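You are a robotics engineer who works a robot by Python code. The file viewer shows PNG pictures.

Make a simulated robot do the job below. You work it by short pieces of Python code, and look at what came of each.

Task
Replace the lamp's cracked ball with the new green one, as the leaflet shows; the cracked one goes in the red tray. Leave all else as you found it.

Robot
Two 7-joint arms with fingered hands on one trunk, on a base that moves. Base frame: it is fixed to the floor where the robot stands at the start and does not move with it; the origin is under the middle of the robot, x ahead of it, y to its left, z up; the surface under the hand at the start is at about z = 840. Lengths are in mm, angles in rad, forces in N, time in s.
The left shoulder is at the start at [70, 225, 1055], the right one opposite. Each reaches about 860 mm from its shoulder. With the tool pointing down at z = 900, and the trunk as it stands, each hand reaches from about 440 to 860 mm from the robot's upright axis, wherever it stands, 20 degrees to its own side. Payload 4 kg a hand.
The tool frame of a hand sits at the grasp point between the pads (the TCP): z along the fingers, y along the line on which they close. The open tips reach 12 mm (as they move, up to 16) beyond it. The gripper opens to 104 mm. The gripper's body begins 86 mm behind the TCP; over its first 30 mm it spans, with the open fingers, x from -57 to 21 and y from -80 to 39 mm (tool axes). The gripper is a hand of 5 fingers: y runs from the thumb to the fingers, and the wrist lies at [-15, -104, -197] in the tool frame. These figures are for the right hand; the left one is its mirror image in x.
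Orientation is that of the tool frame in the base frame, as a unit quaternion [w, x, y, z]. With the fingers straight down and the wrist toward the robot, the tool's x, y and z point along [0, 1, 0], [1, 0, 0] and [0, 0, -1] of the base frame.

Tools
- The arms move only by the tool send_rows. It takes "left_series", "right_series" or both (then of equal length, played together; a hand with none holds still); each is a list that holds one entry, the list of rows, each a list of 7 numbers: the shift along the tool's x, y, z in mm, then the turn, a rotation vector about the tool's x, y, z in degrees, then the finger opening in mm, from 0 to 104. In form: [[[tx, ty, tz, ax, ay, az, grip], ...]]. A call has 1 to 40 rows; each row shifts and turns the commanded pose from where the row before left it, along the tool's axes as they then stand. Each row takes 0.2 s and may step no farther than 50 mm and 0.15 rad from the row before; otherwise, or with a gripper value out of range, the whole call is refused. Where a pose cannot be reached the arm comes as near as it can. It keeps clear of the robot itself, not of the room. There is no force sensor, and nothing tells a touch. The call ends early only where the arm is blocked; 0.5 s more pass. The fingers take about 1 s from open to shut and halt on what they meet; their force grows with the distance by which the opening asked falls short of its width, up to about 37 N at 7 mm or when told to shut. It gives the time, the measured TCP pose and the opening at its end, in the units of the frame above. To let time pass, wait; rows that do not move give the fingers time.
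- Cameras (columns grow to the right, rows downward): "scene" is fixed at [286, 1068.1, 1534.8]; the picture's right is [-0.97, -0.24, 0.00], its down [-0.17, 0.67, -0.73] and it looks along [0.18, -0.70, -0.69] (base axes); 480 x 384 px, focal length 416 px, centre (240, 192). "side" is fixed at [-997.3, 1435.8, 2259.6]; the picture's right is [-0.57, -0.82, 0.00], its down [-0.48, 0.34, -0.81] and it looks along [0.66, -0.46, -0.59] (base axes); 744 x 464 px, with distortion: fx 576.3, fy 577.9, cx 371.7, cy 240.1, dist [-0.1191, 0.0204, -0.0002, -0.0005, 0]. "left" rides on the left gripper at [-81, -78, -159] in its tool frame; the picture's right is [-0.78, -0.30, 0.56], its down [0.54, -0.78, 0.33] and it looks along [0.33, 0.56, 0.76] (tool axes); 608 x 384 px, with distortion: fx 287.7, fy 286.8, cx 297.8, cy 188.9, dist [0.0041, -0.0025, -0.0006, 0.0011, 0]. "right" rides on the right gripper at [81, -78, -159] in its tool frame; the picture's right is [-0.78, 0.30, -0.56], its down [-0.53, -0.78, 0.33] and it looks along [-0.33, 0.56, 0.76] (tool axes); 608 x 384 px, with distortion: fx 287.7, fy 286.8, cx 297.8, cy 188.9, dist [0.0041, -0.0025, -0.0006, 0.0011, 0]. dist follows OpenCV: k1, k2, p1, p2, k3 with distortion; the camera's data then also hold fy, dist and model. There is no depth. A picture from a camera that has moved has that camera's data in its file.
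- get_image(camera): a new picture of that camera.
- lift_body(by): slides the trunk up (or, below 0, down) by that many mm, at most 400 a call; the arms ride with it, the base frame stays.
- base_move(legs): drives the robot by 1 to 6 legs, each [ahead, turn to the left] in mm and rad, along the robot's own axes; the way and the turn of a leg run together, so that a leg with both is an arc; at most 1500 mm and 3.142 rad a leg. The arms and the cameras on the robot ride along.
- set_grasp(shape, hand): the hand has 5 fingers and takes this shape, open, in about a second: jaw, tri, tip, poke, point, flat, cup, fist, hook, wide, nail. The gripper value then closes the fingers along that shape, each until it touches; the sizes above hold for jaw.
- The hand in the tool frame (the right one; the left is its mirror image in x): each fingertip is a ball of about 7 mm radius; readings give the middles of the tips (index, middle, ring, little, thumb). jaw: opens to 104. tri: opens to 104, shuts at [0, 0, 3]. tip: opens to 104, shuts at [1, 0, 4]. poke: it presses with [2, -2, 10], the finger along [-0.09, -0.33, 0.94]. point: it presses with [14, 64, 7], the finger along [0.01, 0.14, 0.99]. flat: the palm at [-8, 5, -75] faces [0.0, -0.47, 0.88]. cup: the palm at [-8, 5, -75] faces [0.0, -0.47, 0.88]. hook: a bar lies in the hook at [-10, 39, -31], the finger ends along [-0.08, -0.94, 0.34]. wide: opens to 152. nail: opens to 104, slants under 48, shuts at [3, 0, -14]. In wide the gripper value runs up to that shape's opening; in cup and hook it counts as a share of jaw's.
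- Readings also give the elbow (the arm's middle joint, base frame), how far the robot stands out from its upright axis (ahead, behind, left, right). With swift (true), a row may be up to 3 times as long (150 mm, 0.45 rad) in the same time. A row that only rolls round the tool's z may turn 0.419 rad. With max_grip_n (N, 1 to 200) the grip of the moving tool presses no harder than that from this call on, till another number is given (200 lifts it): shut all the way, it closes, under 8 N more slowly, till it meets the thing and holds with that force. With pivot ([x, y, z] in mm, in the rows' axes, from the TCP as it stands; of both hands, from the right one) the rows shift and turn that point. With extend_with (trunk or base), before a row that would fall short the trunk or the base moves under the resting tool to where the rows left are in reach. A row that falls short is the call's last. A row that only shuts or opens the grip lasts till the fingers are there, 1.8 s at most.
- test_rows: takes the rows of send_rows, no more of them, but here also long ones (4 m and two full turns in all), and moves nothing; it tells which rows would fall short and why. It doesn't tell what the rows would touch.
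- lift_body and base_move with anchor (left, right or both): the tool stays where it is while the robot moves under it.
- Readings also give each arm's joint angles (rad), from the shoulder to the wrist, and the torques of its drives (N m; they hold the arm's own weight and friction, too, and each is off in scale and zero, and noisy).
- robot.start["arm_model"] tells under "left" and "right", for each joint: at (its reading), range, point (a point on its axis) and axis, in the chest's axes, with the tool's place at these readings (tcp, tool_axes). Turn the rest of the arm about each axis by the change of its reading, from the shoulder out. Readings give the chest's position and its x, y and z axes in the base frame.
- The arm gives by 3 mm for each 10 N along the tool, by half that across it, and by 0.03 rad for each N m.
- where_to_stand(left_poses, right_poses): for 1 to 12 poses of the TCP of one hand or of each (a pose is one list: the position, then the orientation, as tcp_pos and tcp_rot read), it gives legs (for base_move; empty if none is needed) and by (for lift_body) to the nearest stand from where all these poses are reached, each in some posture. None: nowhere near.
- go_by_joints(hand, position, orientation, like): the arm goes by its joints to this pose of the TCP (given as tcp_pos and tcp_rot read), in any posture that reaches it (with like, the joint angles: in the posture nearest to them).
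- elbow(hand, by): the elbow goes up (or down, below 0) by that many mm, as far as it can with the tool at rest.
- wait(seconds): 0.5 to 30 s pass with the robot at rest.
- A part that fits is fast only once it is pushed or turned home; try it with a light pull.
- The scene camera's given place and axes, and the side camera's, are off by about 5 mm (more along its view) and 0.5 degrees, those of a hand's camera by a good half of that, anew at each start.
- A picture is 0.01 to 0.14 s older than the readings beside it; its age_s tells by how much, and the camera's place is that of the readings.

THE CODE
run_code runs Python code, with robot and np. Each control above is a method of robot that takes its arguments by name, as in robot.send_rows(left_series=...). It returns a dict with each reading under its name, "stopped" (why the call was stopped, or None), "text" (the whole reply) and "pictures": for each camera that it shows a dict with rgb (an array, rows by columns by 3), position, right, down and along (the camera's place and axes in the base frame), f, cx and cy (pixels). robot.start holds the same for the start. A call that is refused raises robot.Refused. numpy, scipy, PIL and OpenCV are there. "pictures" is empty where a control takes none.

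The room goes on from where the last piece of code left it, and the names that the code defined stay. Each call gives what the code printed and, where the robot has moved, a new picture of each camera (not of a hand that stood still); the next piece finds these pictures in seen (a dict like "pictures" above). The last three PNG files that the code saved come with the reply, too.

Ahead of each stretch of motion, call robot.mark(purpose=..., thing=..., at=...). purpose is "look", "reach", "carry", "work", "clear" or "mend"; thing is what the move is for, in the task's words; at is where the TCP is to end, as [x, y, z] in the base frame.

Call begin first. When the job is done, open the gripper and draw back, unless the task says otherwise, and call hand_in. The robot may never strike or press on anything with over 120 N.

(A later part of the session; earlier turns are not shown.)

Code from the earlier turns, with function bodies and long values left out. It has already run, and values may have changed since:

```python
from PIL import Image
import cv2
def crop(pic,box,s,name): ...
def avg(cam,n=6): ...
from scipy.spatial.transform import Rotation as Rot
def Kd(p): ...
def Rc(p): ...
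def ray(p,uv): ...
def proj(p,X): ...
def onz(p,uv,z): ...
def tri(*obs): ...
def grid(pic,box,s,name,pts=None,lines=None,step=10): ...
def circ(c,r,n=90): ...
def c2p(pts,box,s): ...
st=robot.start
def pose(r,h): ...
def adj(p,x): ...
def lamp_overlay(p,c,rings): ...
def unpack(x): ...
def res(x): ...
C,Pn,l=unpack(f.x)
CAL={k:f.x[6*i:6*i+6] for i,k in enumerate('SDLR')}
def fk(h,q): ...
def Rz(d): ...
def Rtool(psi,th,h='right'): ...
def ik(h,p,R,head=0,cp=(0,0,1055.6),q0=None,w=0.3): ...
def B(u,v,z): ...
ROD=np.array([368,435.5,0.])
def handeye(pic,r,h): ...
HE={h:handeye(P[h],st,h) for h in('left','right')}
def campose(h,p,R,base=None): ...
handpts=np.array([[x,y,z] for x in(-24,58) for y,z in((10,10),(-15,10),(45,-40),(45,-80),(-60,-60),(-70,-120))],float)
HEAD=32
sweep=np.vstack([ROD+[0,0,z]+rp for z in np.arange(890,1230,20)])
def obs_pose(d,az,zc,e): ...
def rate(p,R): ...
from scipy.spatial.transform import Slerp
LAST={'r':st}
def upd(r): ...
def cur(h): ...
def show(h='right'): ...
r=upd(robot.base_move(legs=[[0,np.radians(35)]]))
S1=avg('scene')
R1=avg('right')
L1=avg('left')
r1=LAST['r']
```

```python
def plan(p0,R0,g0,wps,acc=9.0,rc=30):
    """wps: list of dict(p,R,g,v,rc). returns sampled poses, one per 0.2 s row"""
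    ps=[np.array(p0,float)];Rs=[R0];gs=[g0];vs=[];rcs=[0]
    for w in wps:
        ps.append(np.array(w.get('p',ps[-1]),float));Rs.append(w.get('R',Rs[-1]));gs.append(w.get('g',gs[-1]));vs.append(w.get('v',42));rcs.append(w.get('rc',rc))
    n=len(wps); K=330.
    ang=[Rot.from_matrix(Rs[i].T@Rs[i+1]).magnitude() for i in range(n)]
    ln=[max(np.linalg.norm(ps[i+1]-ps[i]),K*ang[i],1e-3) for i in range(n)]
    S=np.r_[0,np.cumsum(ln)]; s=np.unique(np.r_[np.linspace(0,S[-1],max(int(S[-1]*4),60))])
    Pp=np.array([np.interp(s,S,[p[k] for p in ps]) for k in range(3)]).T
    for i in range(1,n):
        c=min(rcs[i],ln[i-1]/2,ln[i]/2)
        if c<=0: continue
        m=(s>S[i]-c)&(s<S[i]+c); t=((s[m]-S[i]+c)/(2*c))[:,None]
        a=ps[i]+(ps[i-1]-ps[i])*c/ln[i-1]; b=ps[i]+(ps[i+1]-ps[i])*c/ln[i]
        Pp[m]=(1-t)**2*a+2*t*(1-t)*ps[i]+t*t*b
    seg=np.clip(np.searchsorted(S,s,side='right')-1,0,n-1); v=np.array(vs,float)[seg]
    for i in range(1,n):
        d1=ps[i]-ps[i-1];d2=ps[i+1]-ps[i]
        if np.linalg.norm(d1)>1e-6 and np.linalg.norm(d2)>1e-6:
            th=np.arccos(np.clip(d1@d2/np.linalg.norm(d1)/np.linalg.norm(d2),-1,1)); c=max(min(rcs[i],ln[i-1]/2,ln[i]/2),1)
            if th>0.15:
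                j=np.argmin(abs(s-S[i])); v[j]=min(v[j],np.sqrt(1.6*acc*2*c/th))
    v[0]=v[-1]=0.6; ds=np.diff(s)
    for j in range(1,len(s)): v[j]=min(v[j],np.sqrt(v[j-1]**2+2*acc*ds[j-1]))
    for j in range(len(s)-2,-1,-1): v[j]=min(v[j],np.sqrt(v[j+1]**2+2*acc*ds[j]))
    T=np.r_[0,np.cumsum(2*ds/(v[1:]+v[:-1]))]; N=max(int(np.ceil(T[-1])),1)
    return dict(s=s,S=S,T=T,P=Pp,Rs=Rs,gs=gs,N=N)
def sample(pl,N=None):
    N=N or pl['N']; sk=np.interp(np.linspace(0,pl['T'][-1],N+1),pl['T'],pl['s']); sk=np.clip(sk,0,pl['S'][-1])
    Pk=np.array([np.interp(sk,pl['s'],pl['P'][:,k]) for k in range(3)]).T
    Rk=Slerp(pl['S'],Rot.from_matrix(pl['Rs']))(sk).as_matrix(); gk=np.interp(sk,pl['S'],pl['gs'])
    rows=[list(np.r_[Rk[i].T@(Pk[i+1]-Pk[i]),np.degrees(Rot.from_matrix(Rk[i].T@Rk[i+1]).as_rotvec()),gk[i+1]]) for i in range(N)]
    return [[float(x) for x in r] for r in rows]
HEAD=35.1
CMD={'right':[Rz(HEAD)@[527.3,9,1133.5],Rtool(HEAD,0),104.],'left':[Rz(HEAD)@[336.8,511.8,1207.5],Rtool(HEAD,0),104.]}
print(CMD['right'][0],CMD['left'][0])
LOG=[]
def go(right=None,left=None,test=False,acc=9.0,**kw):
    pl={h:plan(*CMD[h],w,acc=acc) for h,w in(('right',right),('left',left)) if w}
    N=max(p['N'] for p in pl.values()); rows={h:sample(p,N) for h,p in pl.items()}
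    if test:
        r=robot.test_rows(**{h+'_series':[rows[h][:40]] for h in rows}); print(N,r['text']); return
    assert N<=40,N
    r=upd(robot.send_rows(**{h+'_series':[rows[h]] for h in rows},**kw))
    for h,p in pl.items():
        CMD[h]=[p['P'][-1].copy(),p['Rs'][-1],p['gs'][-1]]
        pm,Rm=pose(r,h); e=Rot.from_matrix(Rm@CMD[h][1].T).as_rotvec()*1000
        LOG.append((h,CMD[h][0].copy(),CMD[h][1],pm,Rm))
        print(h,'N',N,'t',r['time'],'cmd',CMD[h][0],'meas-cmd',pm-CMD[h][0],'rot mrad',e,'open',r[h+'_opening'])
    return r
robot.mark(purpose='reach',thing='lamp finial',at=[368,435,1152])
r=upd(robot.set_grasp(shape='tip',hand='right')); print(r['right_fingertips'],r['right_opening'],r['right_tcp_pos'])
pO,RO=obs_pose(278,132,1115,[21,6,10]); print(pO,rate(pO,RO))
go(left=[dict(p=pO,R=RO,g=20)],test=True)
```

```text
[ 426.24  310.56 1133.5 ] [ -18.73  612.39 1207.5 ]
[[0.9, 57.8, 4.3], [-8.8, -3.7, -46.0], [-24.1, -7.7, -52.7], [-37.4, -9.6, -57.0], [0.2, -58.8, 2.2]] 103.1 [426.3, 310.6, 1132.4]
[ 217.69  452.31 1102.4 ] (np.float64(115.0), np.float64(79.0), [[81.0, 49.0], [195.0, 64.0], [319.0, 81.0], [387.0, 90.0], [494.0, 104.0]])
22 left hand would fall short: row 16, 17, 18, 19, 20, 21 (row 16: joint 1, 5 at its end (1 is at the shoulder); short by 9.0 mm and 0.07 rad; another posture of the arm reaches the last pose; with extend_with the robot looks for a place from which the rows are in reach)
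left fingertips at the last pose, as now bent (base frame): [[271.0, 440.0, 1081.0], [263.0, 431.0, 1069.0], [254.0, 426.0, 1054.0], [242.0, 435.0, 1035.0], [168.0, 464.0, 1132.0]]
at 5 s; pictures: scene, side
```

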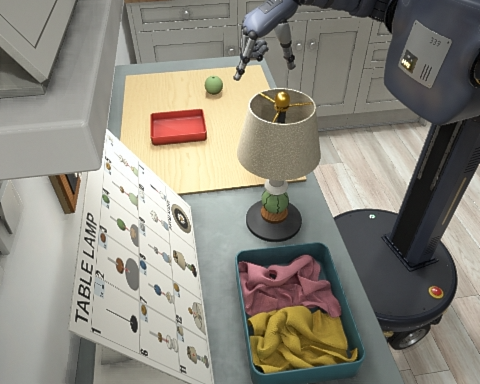

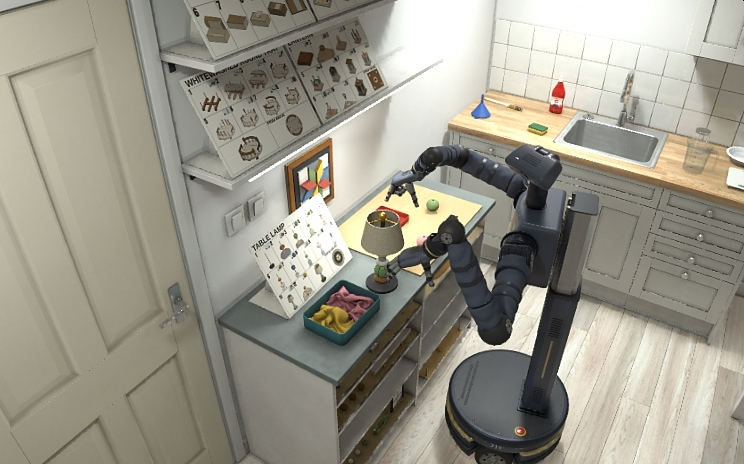

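```python
cp=np.array([0,0,1134.5]); ql=np.array(LAST['r']['left_joint angles'])
q,e,el,wr,mg=ik('left',pO,RO,HEAD,cp,ql); print(ql,q,e,el,mg)
def jpath(h,q0,q1,n=8):
    o=[]
    for t in np.linspace(0,1,n+1)[1:]:
        a,b,pts=fk(h,q0+(q1-q0)*t); o.append((Rz(HEAD)@a+cp,Rz(HEAD)@b))
    return o
jp=jpath('left',ql,q); print(np.array([a for a,b in jp]).round())
w=[dict(p=a,R=b,g=104-84*(i+1)/8) for i,(a,b) in enumerate(jp[:-1])]+[dict(p=pO,R=RO,g=20)]
go(left=w,test=True)
for d,az,zc,e in [(278,132,1115,[21,6,-10]),(278,132,1115,[22,8,-30]),(278,140,1115,[21,6,10]),(278,140,1115,[22,8,-15])]:
    p,R=obs_pose(d,az,zc,e); print(e,p,rate(p,R)); go(left=[dict(p=p,R=R,g=20)],test=True)
```

```text
[-0.14  1.52  1.19  1.77  1.62 -1.97  0.17] [ 0.35  0.65  0.16  1.67  2.34 -1.57  1.32] 0.0007379608960122959 [-99.43 451.45 896.19] 0.43859712705671483
[[  -1.  605. 1167.]
 [  23.  593. 1133.]
 [  52.  576. 1108.]
 [  84.  555. 1091.]
 [ 117.  532. 1083.]
 [ 151.  507. 1083.]
 [ 185.  480. 1090.]
 [ 218.  452. 1102.]]
22 every row is in reach
left fingertips at the last pose, as now bent (base frame): [[271.0, 440.0, 1080.0], [263.0, 431.0, 1069.0], [254.0, 426.0, 1054.0], [243.0, 436.0, 1035.0], [168.0, 464.0, 1132.0]]
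[21, 6, -10] [ 216.84  453.36 1090.16] (np.float64(111.0), np.float64(83.0), [[46.0, 131.0], [158.0, 107.0], [281.0, 80.0], [347.0, 66.0], [453.0, 43.0]])
21 left hand would fall short: row 15, 16, 17, 18, 19, 20 (row 15: joint 1, 5 at its end (1 is at the shoulder); short by 18.0 mm and 0.122 rad; another posture of the arm reaches the last pose; with extend_with the robot looks for a place from which the rows are in reach)
left fingertips at the last pose, as now bent (base frame): [[274.0, 441.0, 1085.0], [270.0, 434.0, 1070.0], [267.0, 431.0, 1053.0], [262.0, 443.0, 1032.0], [161.0, 464.0, 1104.0]]
[22, 8, -30] [ 216.24  456.54 1072.01] (np.float64(104.0), np.float64(82.0), [[54.0, 211.0], [146.0, 151.0], [251.0, 83.0], [308.0, 45.0], [403.0, -17.0]])
20 left hand would fall short: row 14, 15, 16, 17, 18, 19 (row 14: joint 1, 5 at its end (1 is at the shoulder); short by 19.0 mm and 0.122 rad; another posture of the arm reaches the last pose; with extend_with the robot looks for a place from which the rows are in reach)
left fingertips at the last pose, as now bent (base frame): [[272.0, 440.0, 1081.0], [272.0, 435.0, 1065.0], [274.0, 435.0, 1048.0], [276.0, 451.0, 1029.0], [159.0, 470.0, 1069.0]]
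[21, 6, 10] [ 216.81  431.23 1102.4 ] (np.float64(115.0), np.float64(69.0), [[81.0, 49.0], [195.0, 64.0], [319.0, 81.0], [387.0, 90.0], [494.0, 104.0]])
22 left hand would fall short: row 17, 18 (row 17: joint 1, 5 at its end (1 is at the shoulder); short by 19.0 mm and 0.14 rad; another posture of the arm reaches the last pose; with extend_with the robot looks for a place from which the rows are in reach)
left fingertips at the last pose, as now bent (base frame): [[271.0, 427.0, 1080.0], [264.0, 416.0, 1069.0], [257.0, 410.0, 1054.0], [244.0, 418.0, 1035.0], [166.0, 436.0, 1132.0]]
[22, 8, -15] [ 212.48  432.63 1080.58] (np.float64(113.0), np.float64(78.0), [[56.0, 148.0], [161.0, 113.0], [280.0, 74.0], [345.0, 52.0], [452.0, 17.0]])
20 left hand would fall short: row 14, 15, 16, 17, 18, 19 (row 14: joint 5 at its end (1 is at the shoulder); short by 9.0 mm and 0.052 rad; another posture of the arm reaches the last pose; with extend_with the robot looks for a place from which the rows are in reach)
left fingertips at the last pose, as now bent (base frame): [[271.0, 427.0, 1078.0], [269.0, 420.0, 1063.0], [267.0, 418.0, 1045.0], [262.0, 431.0, 1025.0], [155.0, 436.0, 1091.0]]
at 5 s; pictures: scene, side
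```

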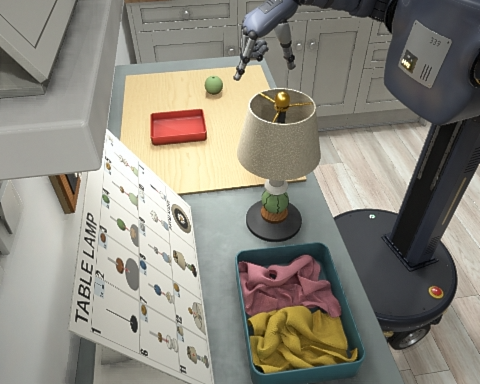

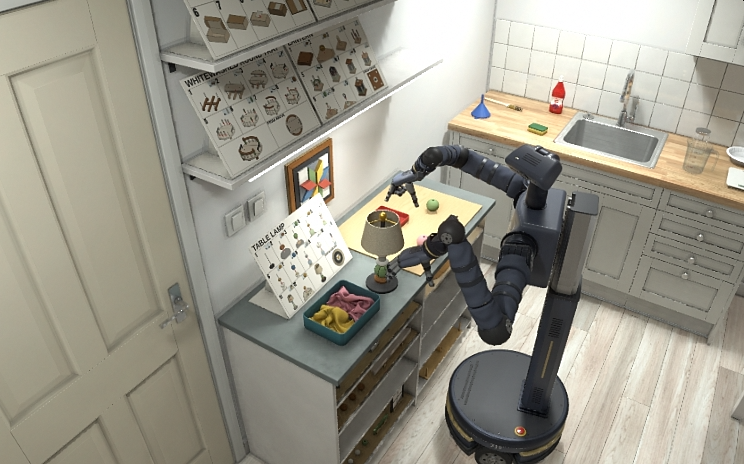

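```python
for p,uvs in((C['L'],[(385,57),(299,174),(457,172)]),(adj(R1,CAL['R']),[(84,0),(6,137),(214,119.5)])):
    Q=onz(p,np.array(uvs),1134)-ROD; print(np.degrees(np.arctan2(Q[:,1],Q[:,0])),np.hypot(Q[:,0],Q[:,1]))
print(tri((C['L'],(365,120.5)),(adj(R1,CAL['R']),(114,64)),(adj(S1,CAL['S']),(282.5,99.5))))
PSI=32; RG=Rtool(PSI,30)
wr=[dict(p=[420,325,1200],R=Rtool(34,14),g=85,rc=45),dict(p=[368,435.5,1200],R=RG,g=52)]
go(right=wr,left=w,test=True)
```

```text
[ -35.13   83.02 -155.79] [57.4  57.63 55.46]
[  83.03 -158.18  -33.11] [56.29 54.37 56.57]
(array([ 367.69,  436.23, 1149.41]), [array([-1.81,  0.15]), array([0.04, 2.02]), array([ 0.14, -0.17])])
22 every row is in reach
left fingertips at the last pose, as now bent (base frame): [[271.0, 440.0, 1080.0], [263.0, 431.0, 1069.0], [254.0, 426.0, 1054.0], [243.0, 436.0, 1035.0], [168.0, 464.0, 1132.0]]
right fingertips at the last pose, as now bent (base frame): [[415.0, 468.0, 1197.0], [380.0, 407.0, 1234.0], [385.0, 391.0, 1233.0], [392.0, 379.0, 1230.0], [317.0, 405.0, 1197.0]]
at 5 s; pictures: scene, side
```

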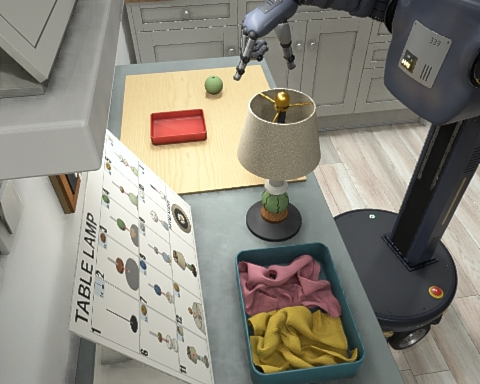

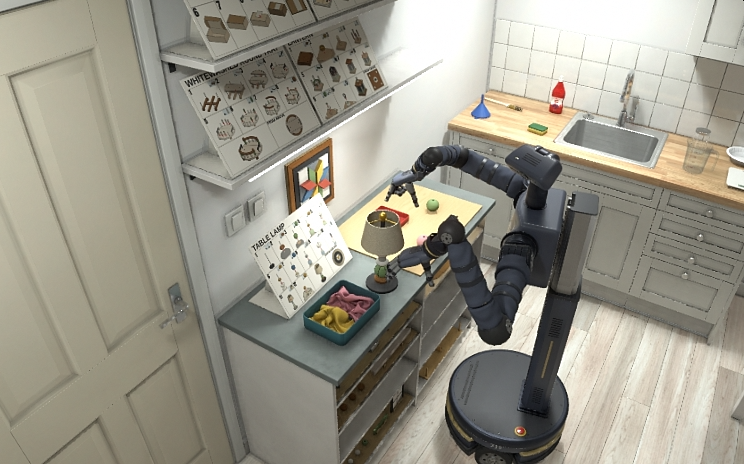

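```python
PSI=42; RG=Rtool(PSI,30)
wr=[dict(p=[420,325,1200],R=Rtool(38,14),g=85,rc=45),dict(p=[368,436,1195],R=RG,g=52)]
robot.mark(purpose='reach',thing='lamp finial',at=[368,436,1195])
r=go(right=wr,left=w); show(); show('left'); print(r['right_fingertips'])
```

```text
right N 22 t 9.5 cmd [ 368.  436. 1195.] meas-cmd [-1.6 -0.8 -0.7] rot mrad [ 1.23 -1.81  1.57] open 52.5
left N 22 t 9.5 cmd [ 217.69  452.31 1102.4 ] meas-cmd [ 1.31  1.09 -0.4 ] rot mrad [-0.78  1.68  2.19] open 20.0
right t 9.5 p [ 366.4  435.2 1194.3] open 52.5 q [1.777, 0.11, -1.127, 1.417, -1.902, 1.396, -1.775] el [460.6, 26.3, 1213.2] chest [0.2, -0.6, 1134.0]
left t 9.5 p [ 219.   453.4 1102. ] open 20.0 q [0.333, 0.862, -0.038, 1.674, 2.55, -1.417, 1.14] el [-145.9, 479.4, 937.5] chest [0.2, -0.6, 1134.0]
[[0.1, 33.3, 3.5], [-9.8, -4.1, -47.0], [-25.0, -6.8, -54.9], [-36.2, -8.0, -61.6], [0.2, -34.4, 3.1]]
at 10 s; pictures: scene, right, left, side
```

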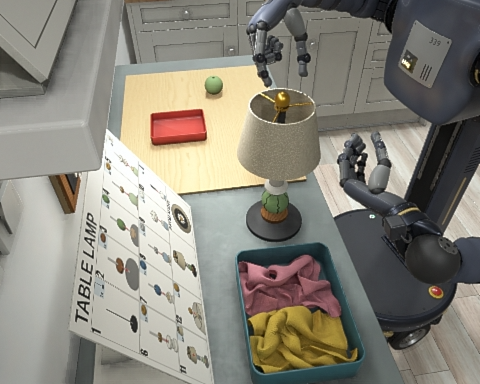

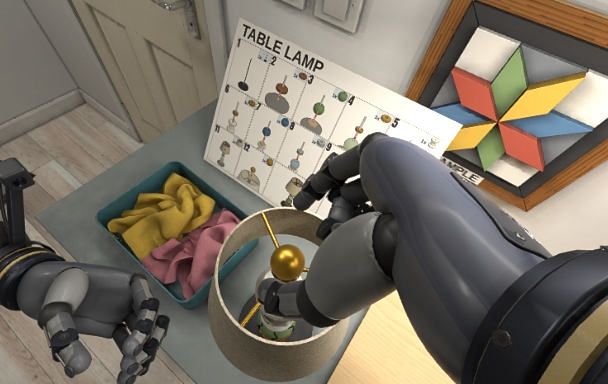

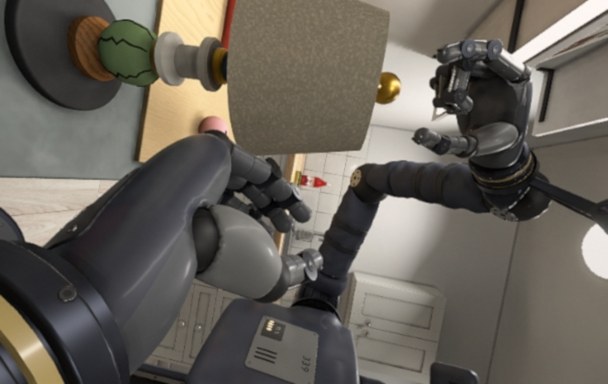

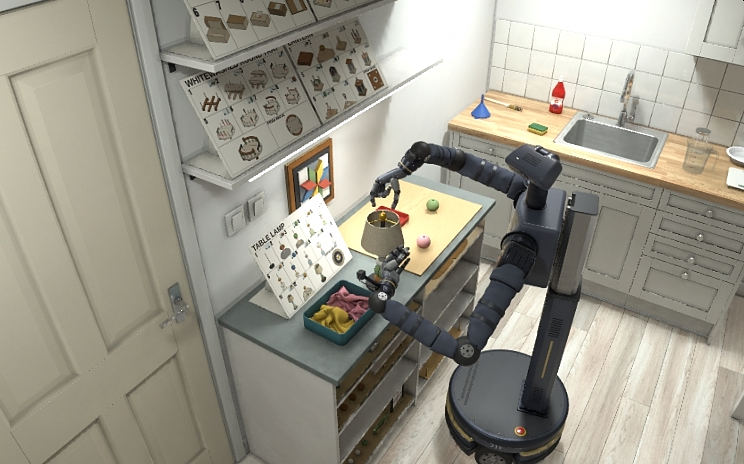

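```python
EA=Rz(PSI)@[0,1,0]; EB=Rz(PSI)@[1,0,0]; EZ=np.array([0,0,1.])
def W(a,b,z): return ROD+a*EA+b*EB+z*EZ
def ab(X): X=np.array(X,float); return np.stack([(X-ROD)@EA,(X-ROD)@EB,X[...,2]],-1)
def rect(pic,o,e1,e2,r1,r2,s,name=None,pts=None,lines=None,step=10,gam=1.0,raw=False):
    u=np.arange(r1[0],r1[1],1/s); v=np.arange(r2[1],r2[0],-1/s); U,V=np.meshgrid(u,v)
    X=o+U[...,None]*e1+V[...,None]*e2
    c=(X-pic['position'])@Rc(pic).T; x=c[...,0]/c[...,2]; y=c[...,1]/c[...,2]; K,d=Kd(pic); r2_=x*x+y*y
    k=1+d[0]*r2_+d[1]*r2_**2; xd=x*k+2*d[2]*x*y+d[3]*(r2_+2*x*x); yd=y*k+d[2]*(r2_+2*y*y)+2*d[3]*x*y
    a=cv2.remap(pic['rgb'],(xd*K[0,0]+K[0,2]).astype(np.float32),(yd*K[1,1]+K[1,2]).astype(np.float32),cv2.INTER_CUBIC)
    if raw: return a,u,v
    if gam!=1: a=(255*(a/255.)**gam).astype(np.uint8)
    f=lambda p,q:(int(round((p-r1[0])*s)),int(round((r2[1]-q)*s)))
    for p in np.arange(np.ceil(r1[0]/step)*step,r1[1],step):
        x0=f(p,0)[0]; cv2.line(a,(x0,0),(x0,8),(255,0,0),1); cv2.line(a,(x0,a.shape[0]-8),(x0,a.shape[0]),(255,0,0),1); cv2.putText(a,'%g'%p,(x0-10,20),0,0.4,(255,0,0),1)
    for q in np.arange(np.ceil(r2[0]/step)*step,r2[1],step):
        y0=f(0,q)[1]; cv2.line(a,(0,y0),(8,y0),(255,0,0),1); cv2.line(a,(a.shape[1]-8,y0),(a.shape[1],y0),(255,0,0),1); cv2.putText(a,'%g'%q,(10,y0+4),0,0.4,(255,0,0),1)
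    n=np.cross(e1,e2)
    def pl(X):
        dd=np.array(X)-pic['position']; t=((o-pic['position'])@n)/(dd@n); Y=pic['position']+dd*t-o; return f(Y@e1,Y@e2)
    if pts is not None:
        for X in pts: cv2.drawMarker(a,pl(X),(255,0,255),cv2.MARKER_CROSS,12,1)
    if lines is not None:
        for ln in lines: cv2.polylines(a,[np.array([pl(X) for X in ln],np.int32)],False,(0,255,255),1)
    if name: Image.fromarray(a).save(name)
    return a
def side(pic,zr,br=(-50,50),s=8,name='a.png',**k): return rect(pic,ROD,EB,EZ,br,zr,s,name,**k)
def topv(pic,z,c=None,w=40,s=10,name='b.png',**k):
    c=ROD if c is None else np.array([c[0],c[1],0.]); return rect(pic,c+z*EZ,-EA,EB,(-w,w),(-w,w),s,name,**k)
def tipsW(h='right'):
    p,R=cur(h); return p+np.array(LAST['r'][h+'_fingertips'])@R.T
HIST=[]
def snap(tag,n=5,cs=('left','right')):
    o={c:avg(c,n) for c in cs}; o['r']=LAST['r']; o['tag']=tag; o['cmd']=[np.copy(x) for x in CMD['right']]; HIST.append(o)
    return adj(o['left'],CAL['L']),adj(o['right'],CAL['R'])
Lp,Rp=snap('above finial')
T=tipsW()[[0,4]]
side(Lp,(820,1240),(-100,100),3,'a.png',pts=T)
side(Lp,(1115,1215),(-55,55),9,'b.png',pts=T)
topv(Rp,1150,w=70,s=7,name='c.png',pts=list(T)+[W(0,0,1150)])
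print(ab(T))
```

```text
[[   2.74   31.91 1191.39]
 [   2.52  -35.79 1191.64]]
at 10 s; pictures: a.png, b.png, c.png
```

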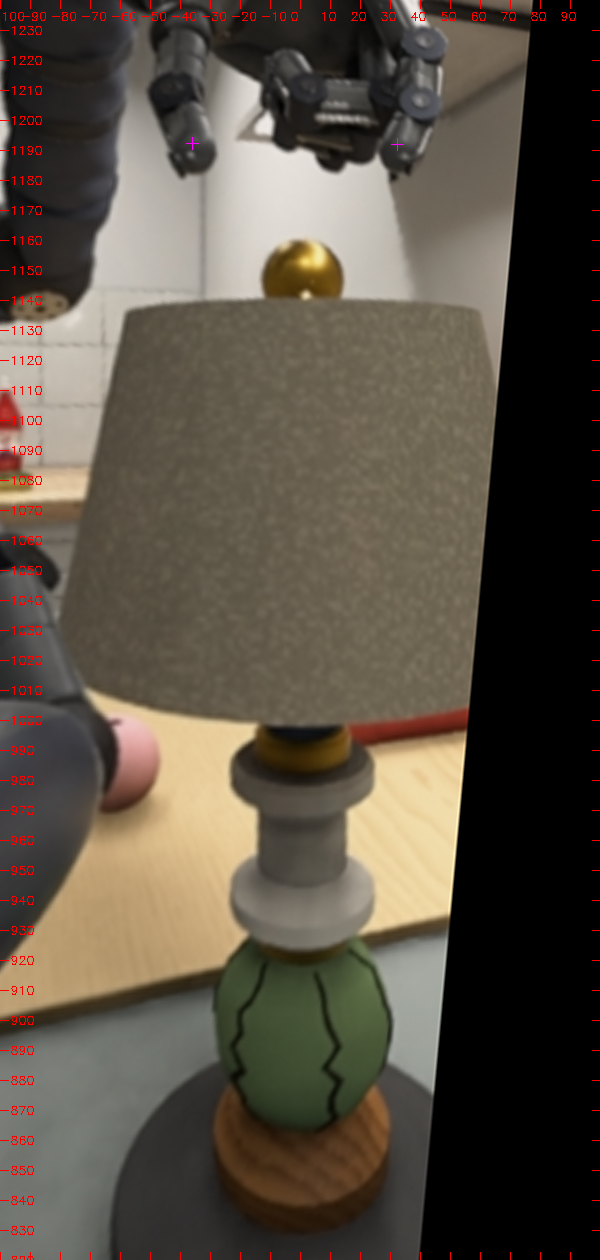

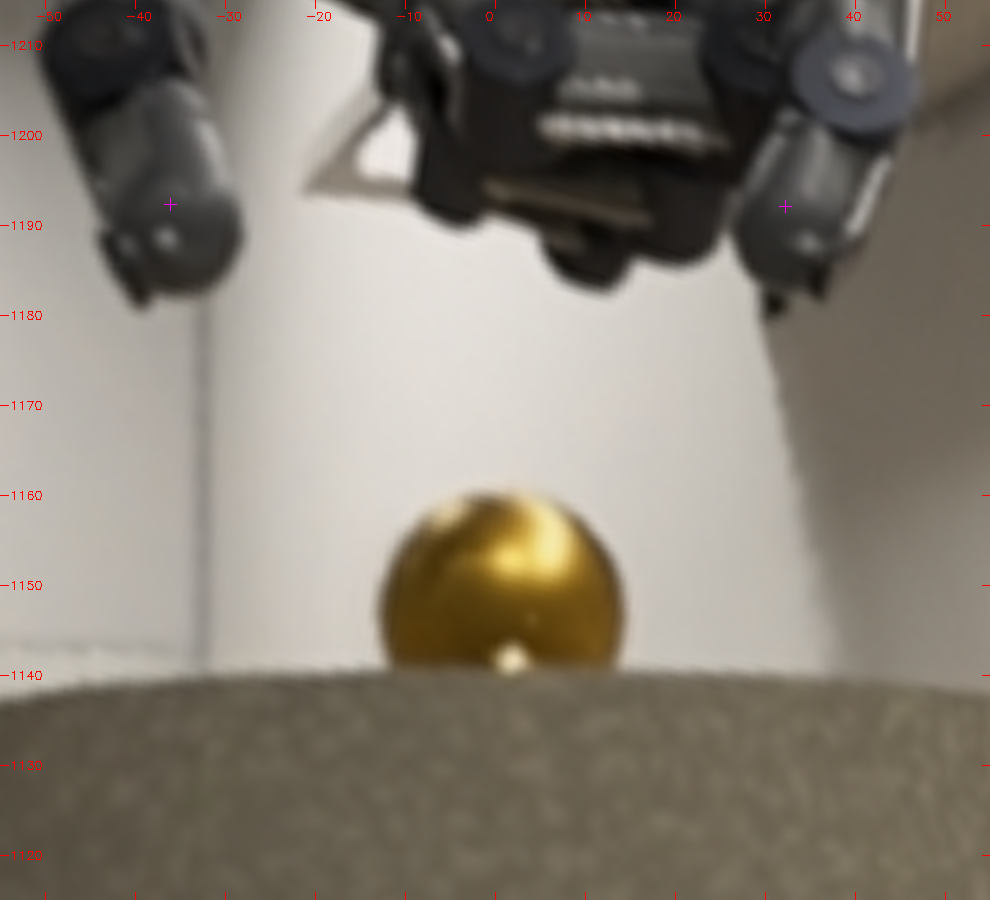

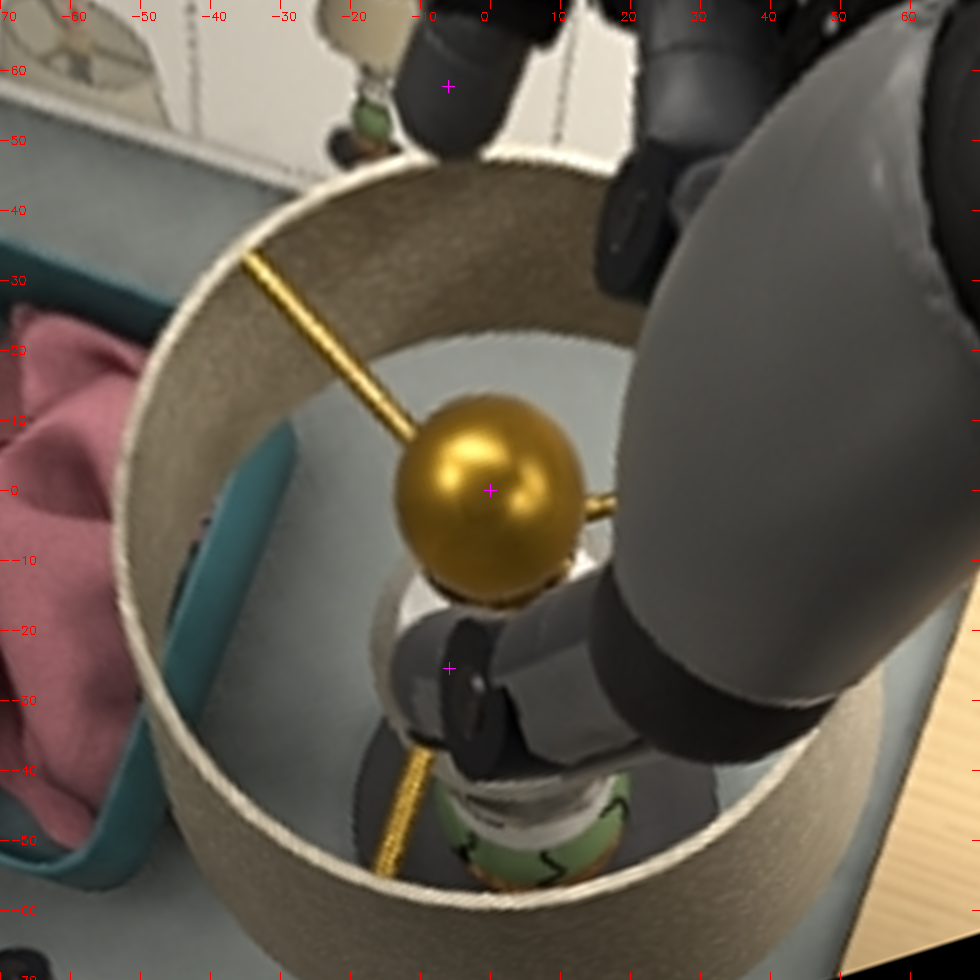

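```python
src=np.float32([[243,18],[461,125],[0,0],[204,160]])
crop(Rp,(195,15,470,225),5,'a.png')
crop(Rp,(205,130,315,215),12,'b.png')
```

```text
at 10 s; pictures: a.png, b.png
```

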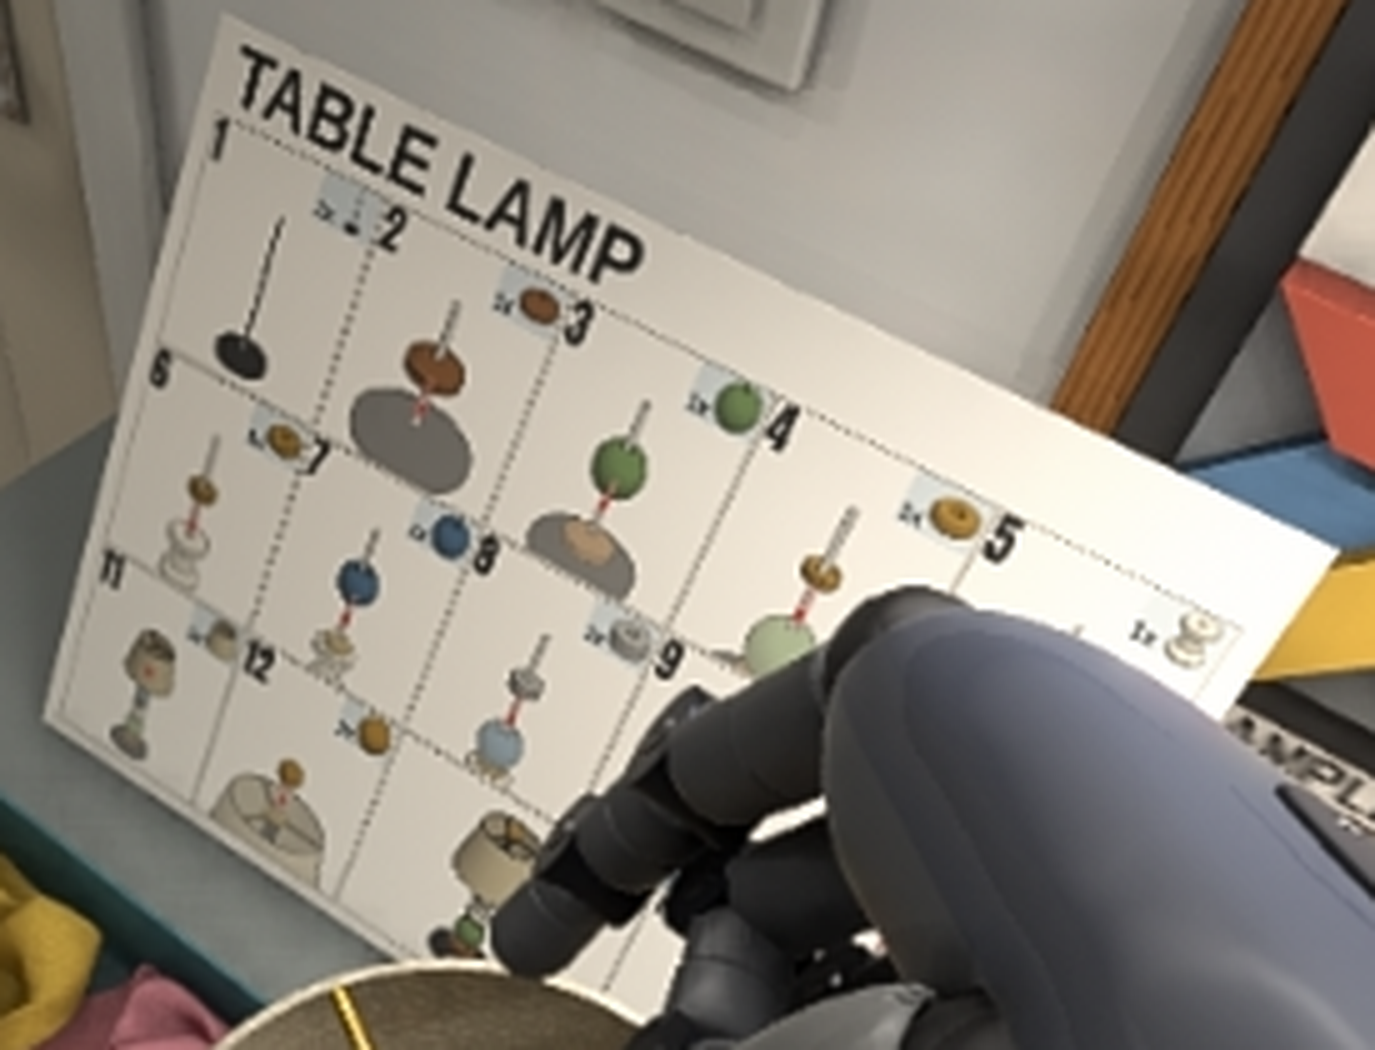

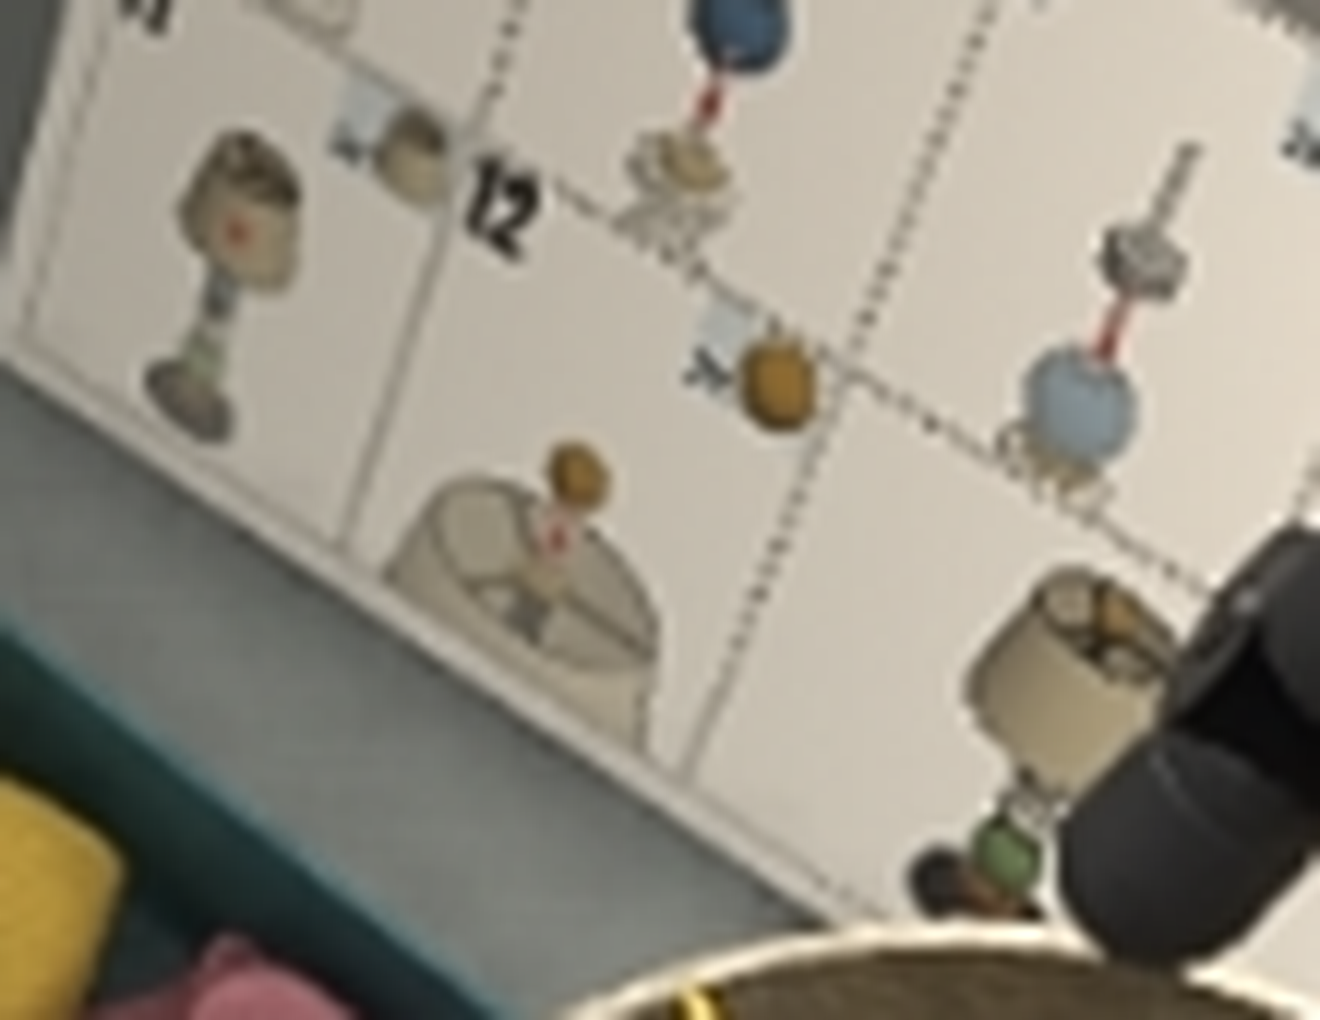

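```python
L_found=Lp; R_found=Rp
robot.mark(purpose='reach',thing='lamp finial',at=list(W(-2.1,1.5,1152.3)))
r=go(right=[dict(p=W(-2.1,1.5,1152.3),g=38,v=18)])
Lp,Rp=snap('at finial'); T=tipsW()[[0,4]]; print(ab(T),r['right_fingertips'])
side(Lp,(1115,1195),(-50,50),9,'a.png',pts=T)
topv(Rp,1149,w=40,s=10,name='b.png',pts=list(T)+[W(0,0,1149)]);
```

```text
right N 5 t 11.0 cmd [ 370.52  434.94 1152.3 ] meas-cmd [-0.92  0.66 -1.2 ] rot mrad [ 1.23 -1.81  1.57] open 40.1
[[   0.49   28.16 1147.26]
 [   0.3   -25.74 1148.93]] [[-0.7, 26.9, 4.1], [-9.8, -4.1, -47.0], [-25.0, -6.8, -54.9], [-37.5, -8.2, -61.3], [0.1, -27.0, 2.5]]
at 11 s; pictures: scene, right, side, a.png, b.png
```

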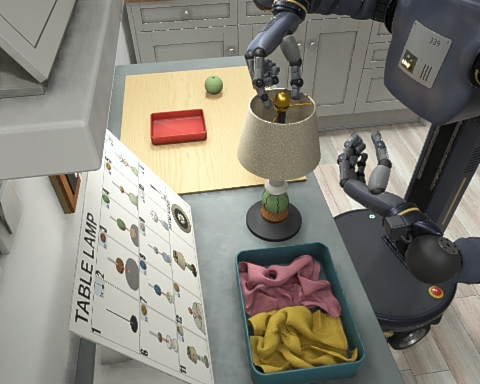

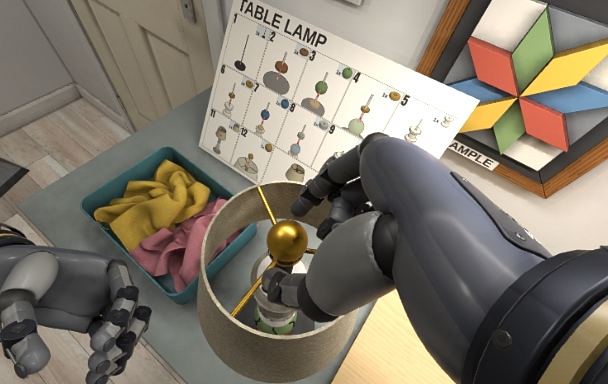

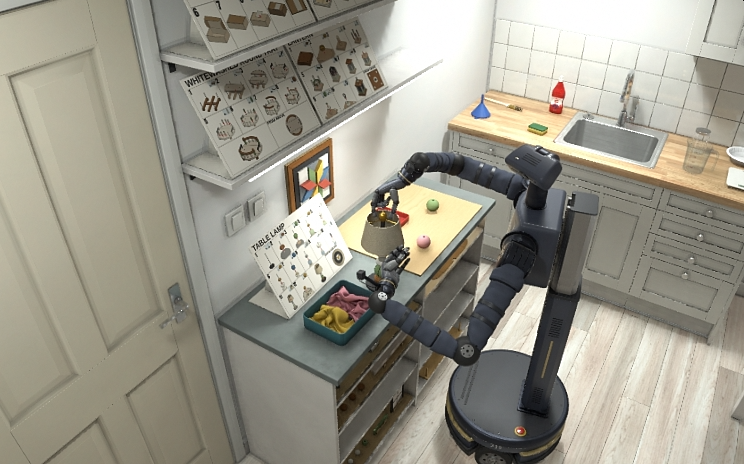

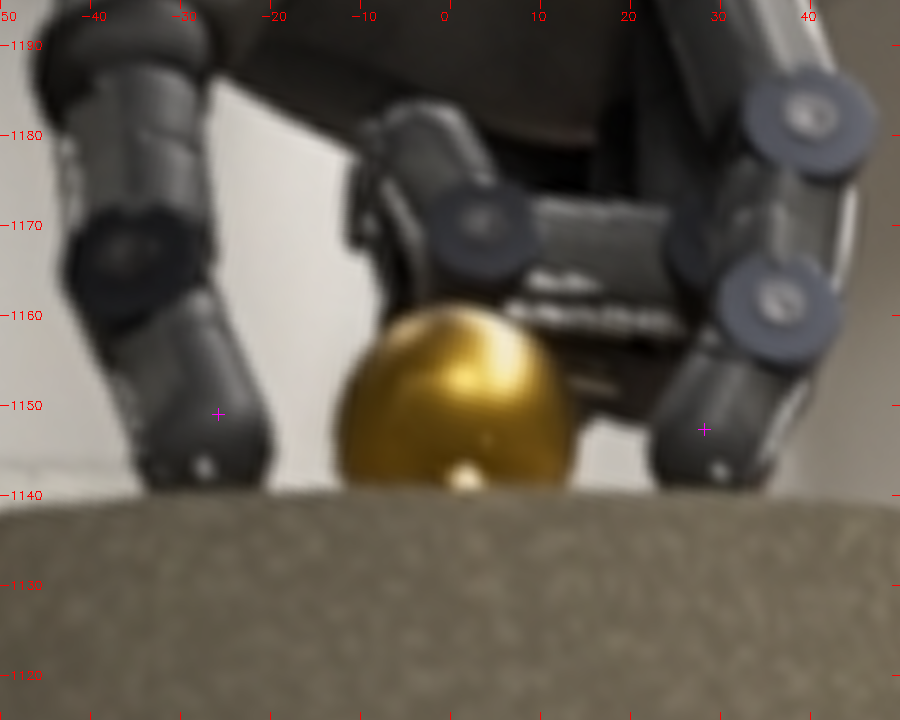

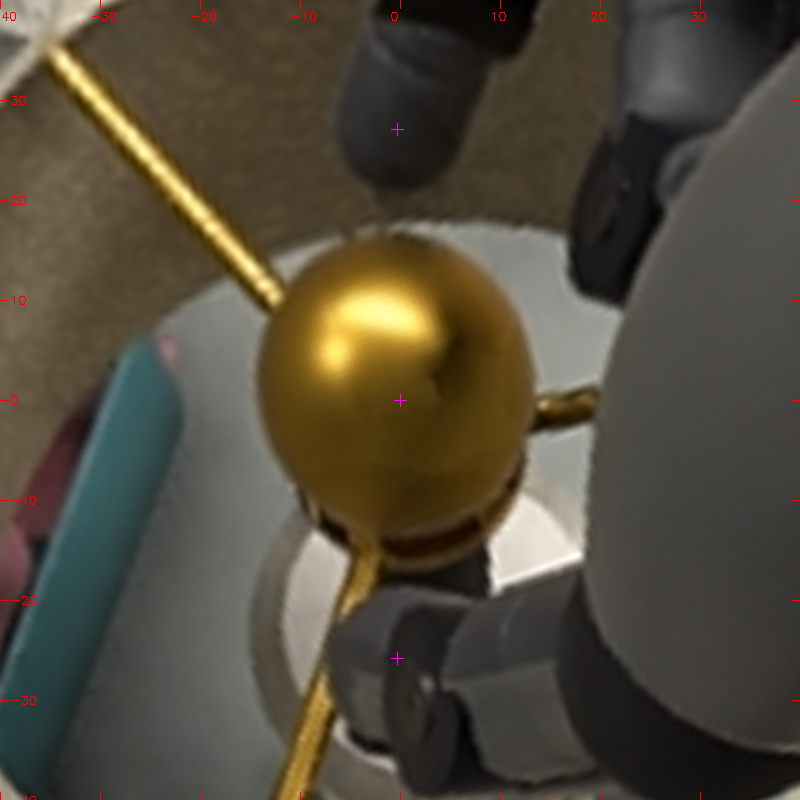

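```python
def grip(g,f=None,h='right',d=(0,0,0)):
    t=CMD[h][1].T@np.array(d,float)
    kw={} if f is None else dict(max_grip_n=f)
    r=upd(robot.send_rows(**{h+'_series':[[[float(t[0]),float(t[1]),float(t[2]),0,0,0,float(g)]]]},**kw))
    CMD[h][0]=CMD[h][0]+d; CMD[h][2]=float(g)
    print('grip t',r['time'],'open',r[h+'_opening'],'tips',np.array(r[h+'_fingertips'])[[0,4]].tolist(),'meas-cmd',pose(r,h)[0]-CMD[h][0]); return r
robot.mark(purpose='reach',thing='lamp finial',at=list(CMD['right'][0]))
grip(0,12,d=(0,0,1.0))
Lp,Rp=snap('finial gripped'); a1=side(Lp,(1115,1195),(-50,50),6,None)
robot.mark(purpose='work',thing='lamp finial',at=list(CMD['right'][0]+[0,0,8]))
r=go(right=[dict(p=CMD['right'][0]+[0,0,8],v=3)])
Lp,Rp=snap('finial up 8'); a2=side(Lp,(1115,1195),(-50,50),6,None)
Image.fromarray(np.hstack([a1,a2])).save('a.png')
side(Lp,(820,1240),(-100,100),3,'b.png');
```

```text
grip t 11.7 open 28.3 tips [[-0.4, 21.5, 3.6], [0.0, -21.2, 2.8]] meas-cmd [-1.32 -1.44 -0.1 ]
right N 3 t 12.8 cmd [ 370.52  434.94 1161.3 ] meas-cmd [ 0.18  1.56 -4.  ] rot mrad [-1.79 -2.58  0.07] open 19.1
at 13 s; pictures: scene, right, side, a.png, b.png
```

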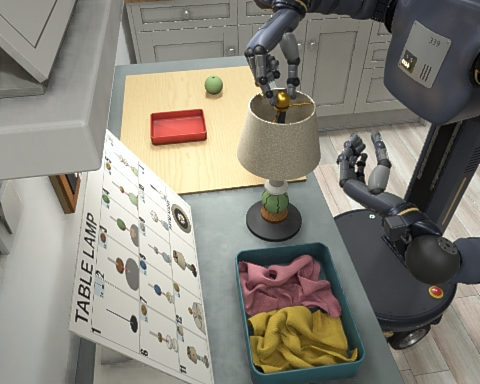

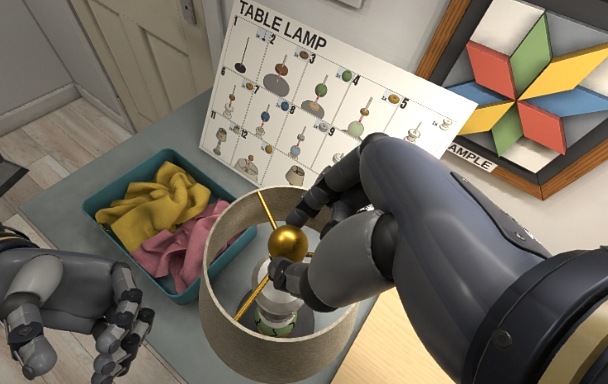

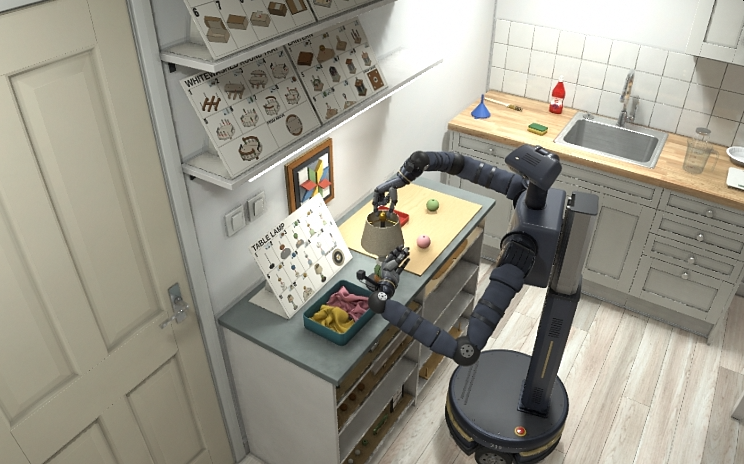

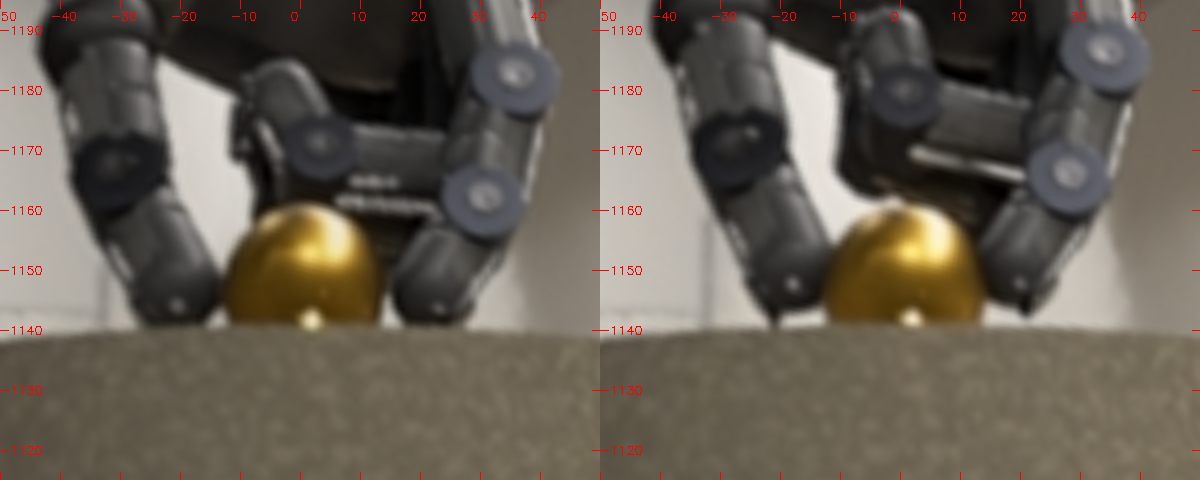

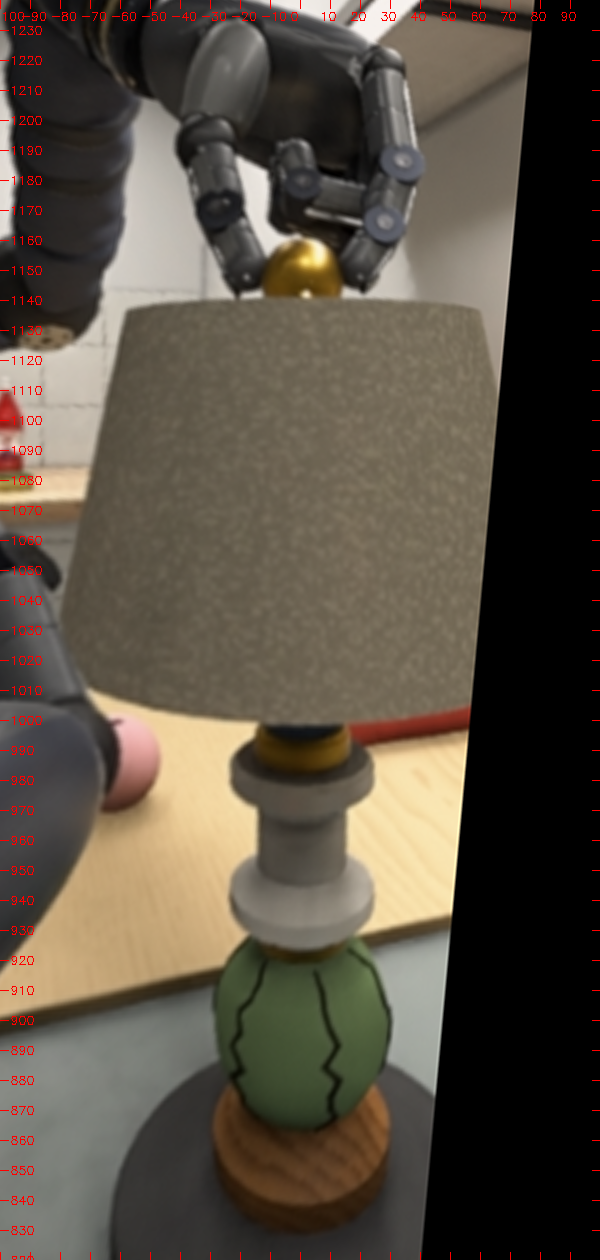

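```python
r=LAST['r']; T=tipsW()[[0,4]]; print(ab(T),r['right_fingertips'])
for o in HIST: print(o['tag'],o['r']['right_joint torques'],o['r']['right_joint angles'],o['r']['right_tcp_pos'],o['right']['position'])
r2=robot.get_image(camera='right'); print(r2['text'])
topv(Rp,1149,w=40,s=10,name='b.png',pts=list(T)+[W(0,0,1149)]);
d=np.abs(Lp['rgb'].astype(float)-L_found['rgb']).sum(2); Image.fromarray(np.clip(d*3,0,255).astype(np.uint8)).resize((1216,768)).save('a.png')
```

```text
[[   1.37   19.88 1153.87]
 [  -0.94  -17.42 1154.25]] [[0.4, 17.2, 4.2], [-8.3, -4.0, -53.7], [-24.8, -6.9, -61.8], [-35.9, -7.0, -68.4], [-1.4, -20.1, 2.7]]
above finial [16.7, 0.33, 6.11, -0.09, -0.46, -0.76, 0.07] [1.777, 0.11, -1.127, 1.417, -1.902, 1.396, -1.775] [366.4, 435.2, 1194.3] [ 314.4  375.  1371.7]
at finial [17.71, -0.32, 6.99, -0.21, -0.48, -0.55, 0.06] [1.702, 0.15, -1.173, 1.504, -1.957, 1.346, -1.733] [369.6, 435.6, 1151.1] [ 318.2  375.3 1329.3]
finial gripped [17.1, -0.78, 6.13, -0.2, -0.57, -0.64, 0.12] [1.703, 0.148, -1.171, 1.501, -1.955, 1.347, -1.735] [369.2, 433.5, 1153.2] [ 317.3  374.3 1329. ]
finial up 8 [22.19, 0.55, 10.68, -0.11, -1.45, -2.23, 0.37] [1.714, 0.14, -1.169, 1.487, -1.948, 1.353, -1.738] [370.7, 436.5, 1157.3] [ 317.1  376.2 1334.8]
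taken
at 13 s; pictures: b.png, a.png
```

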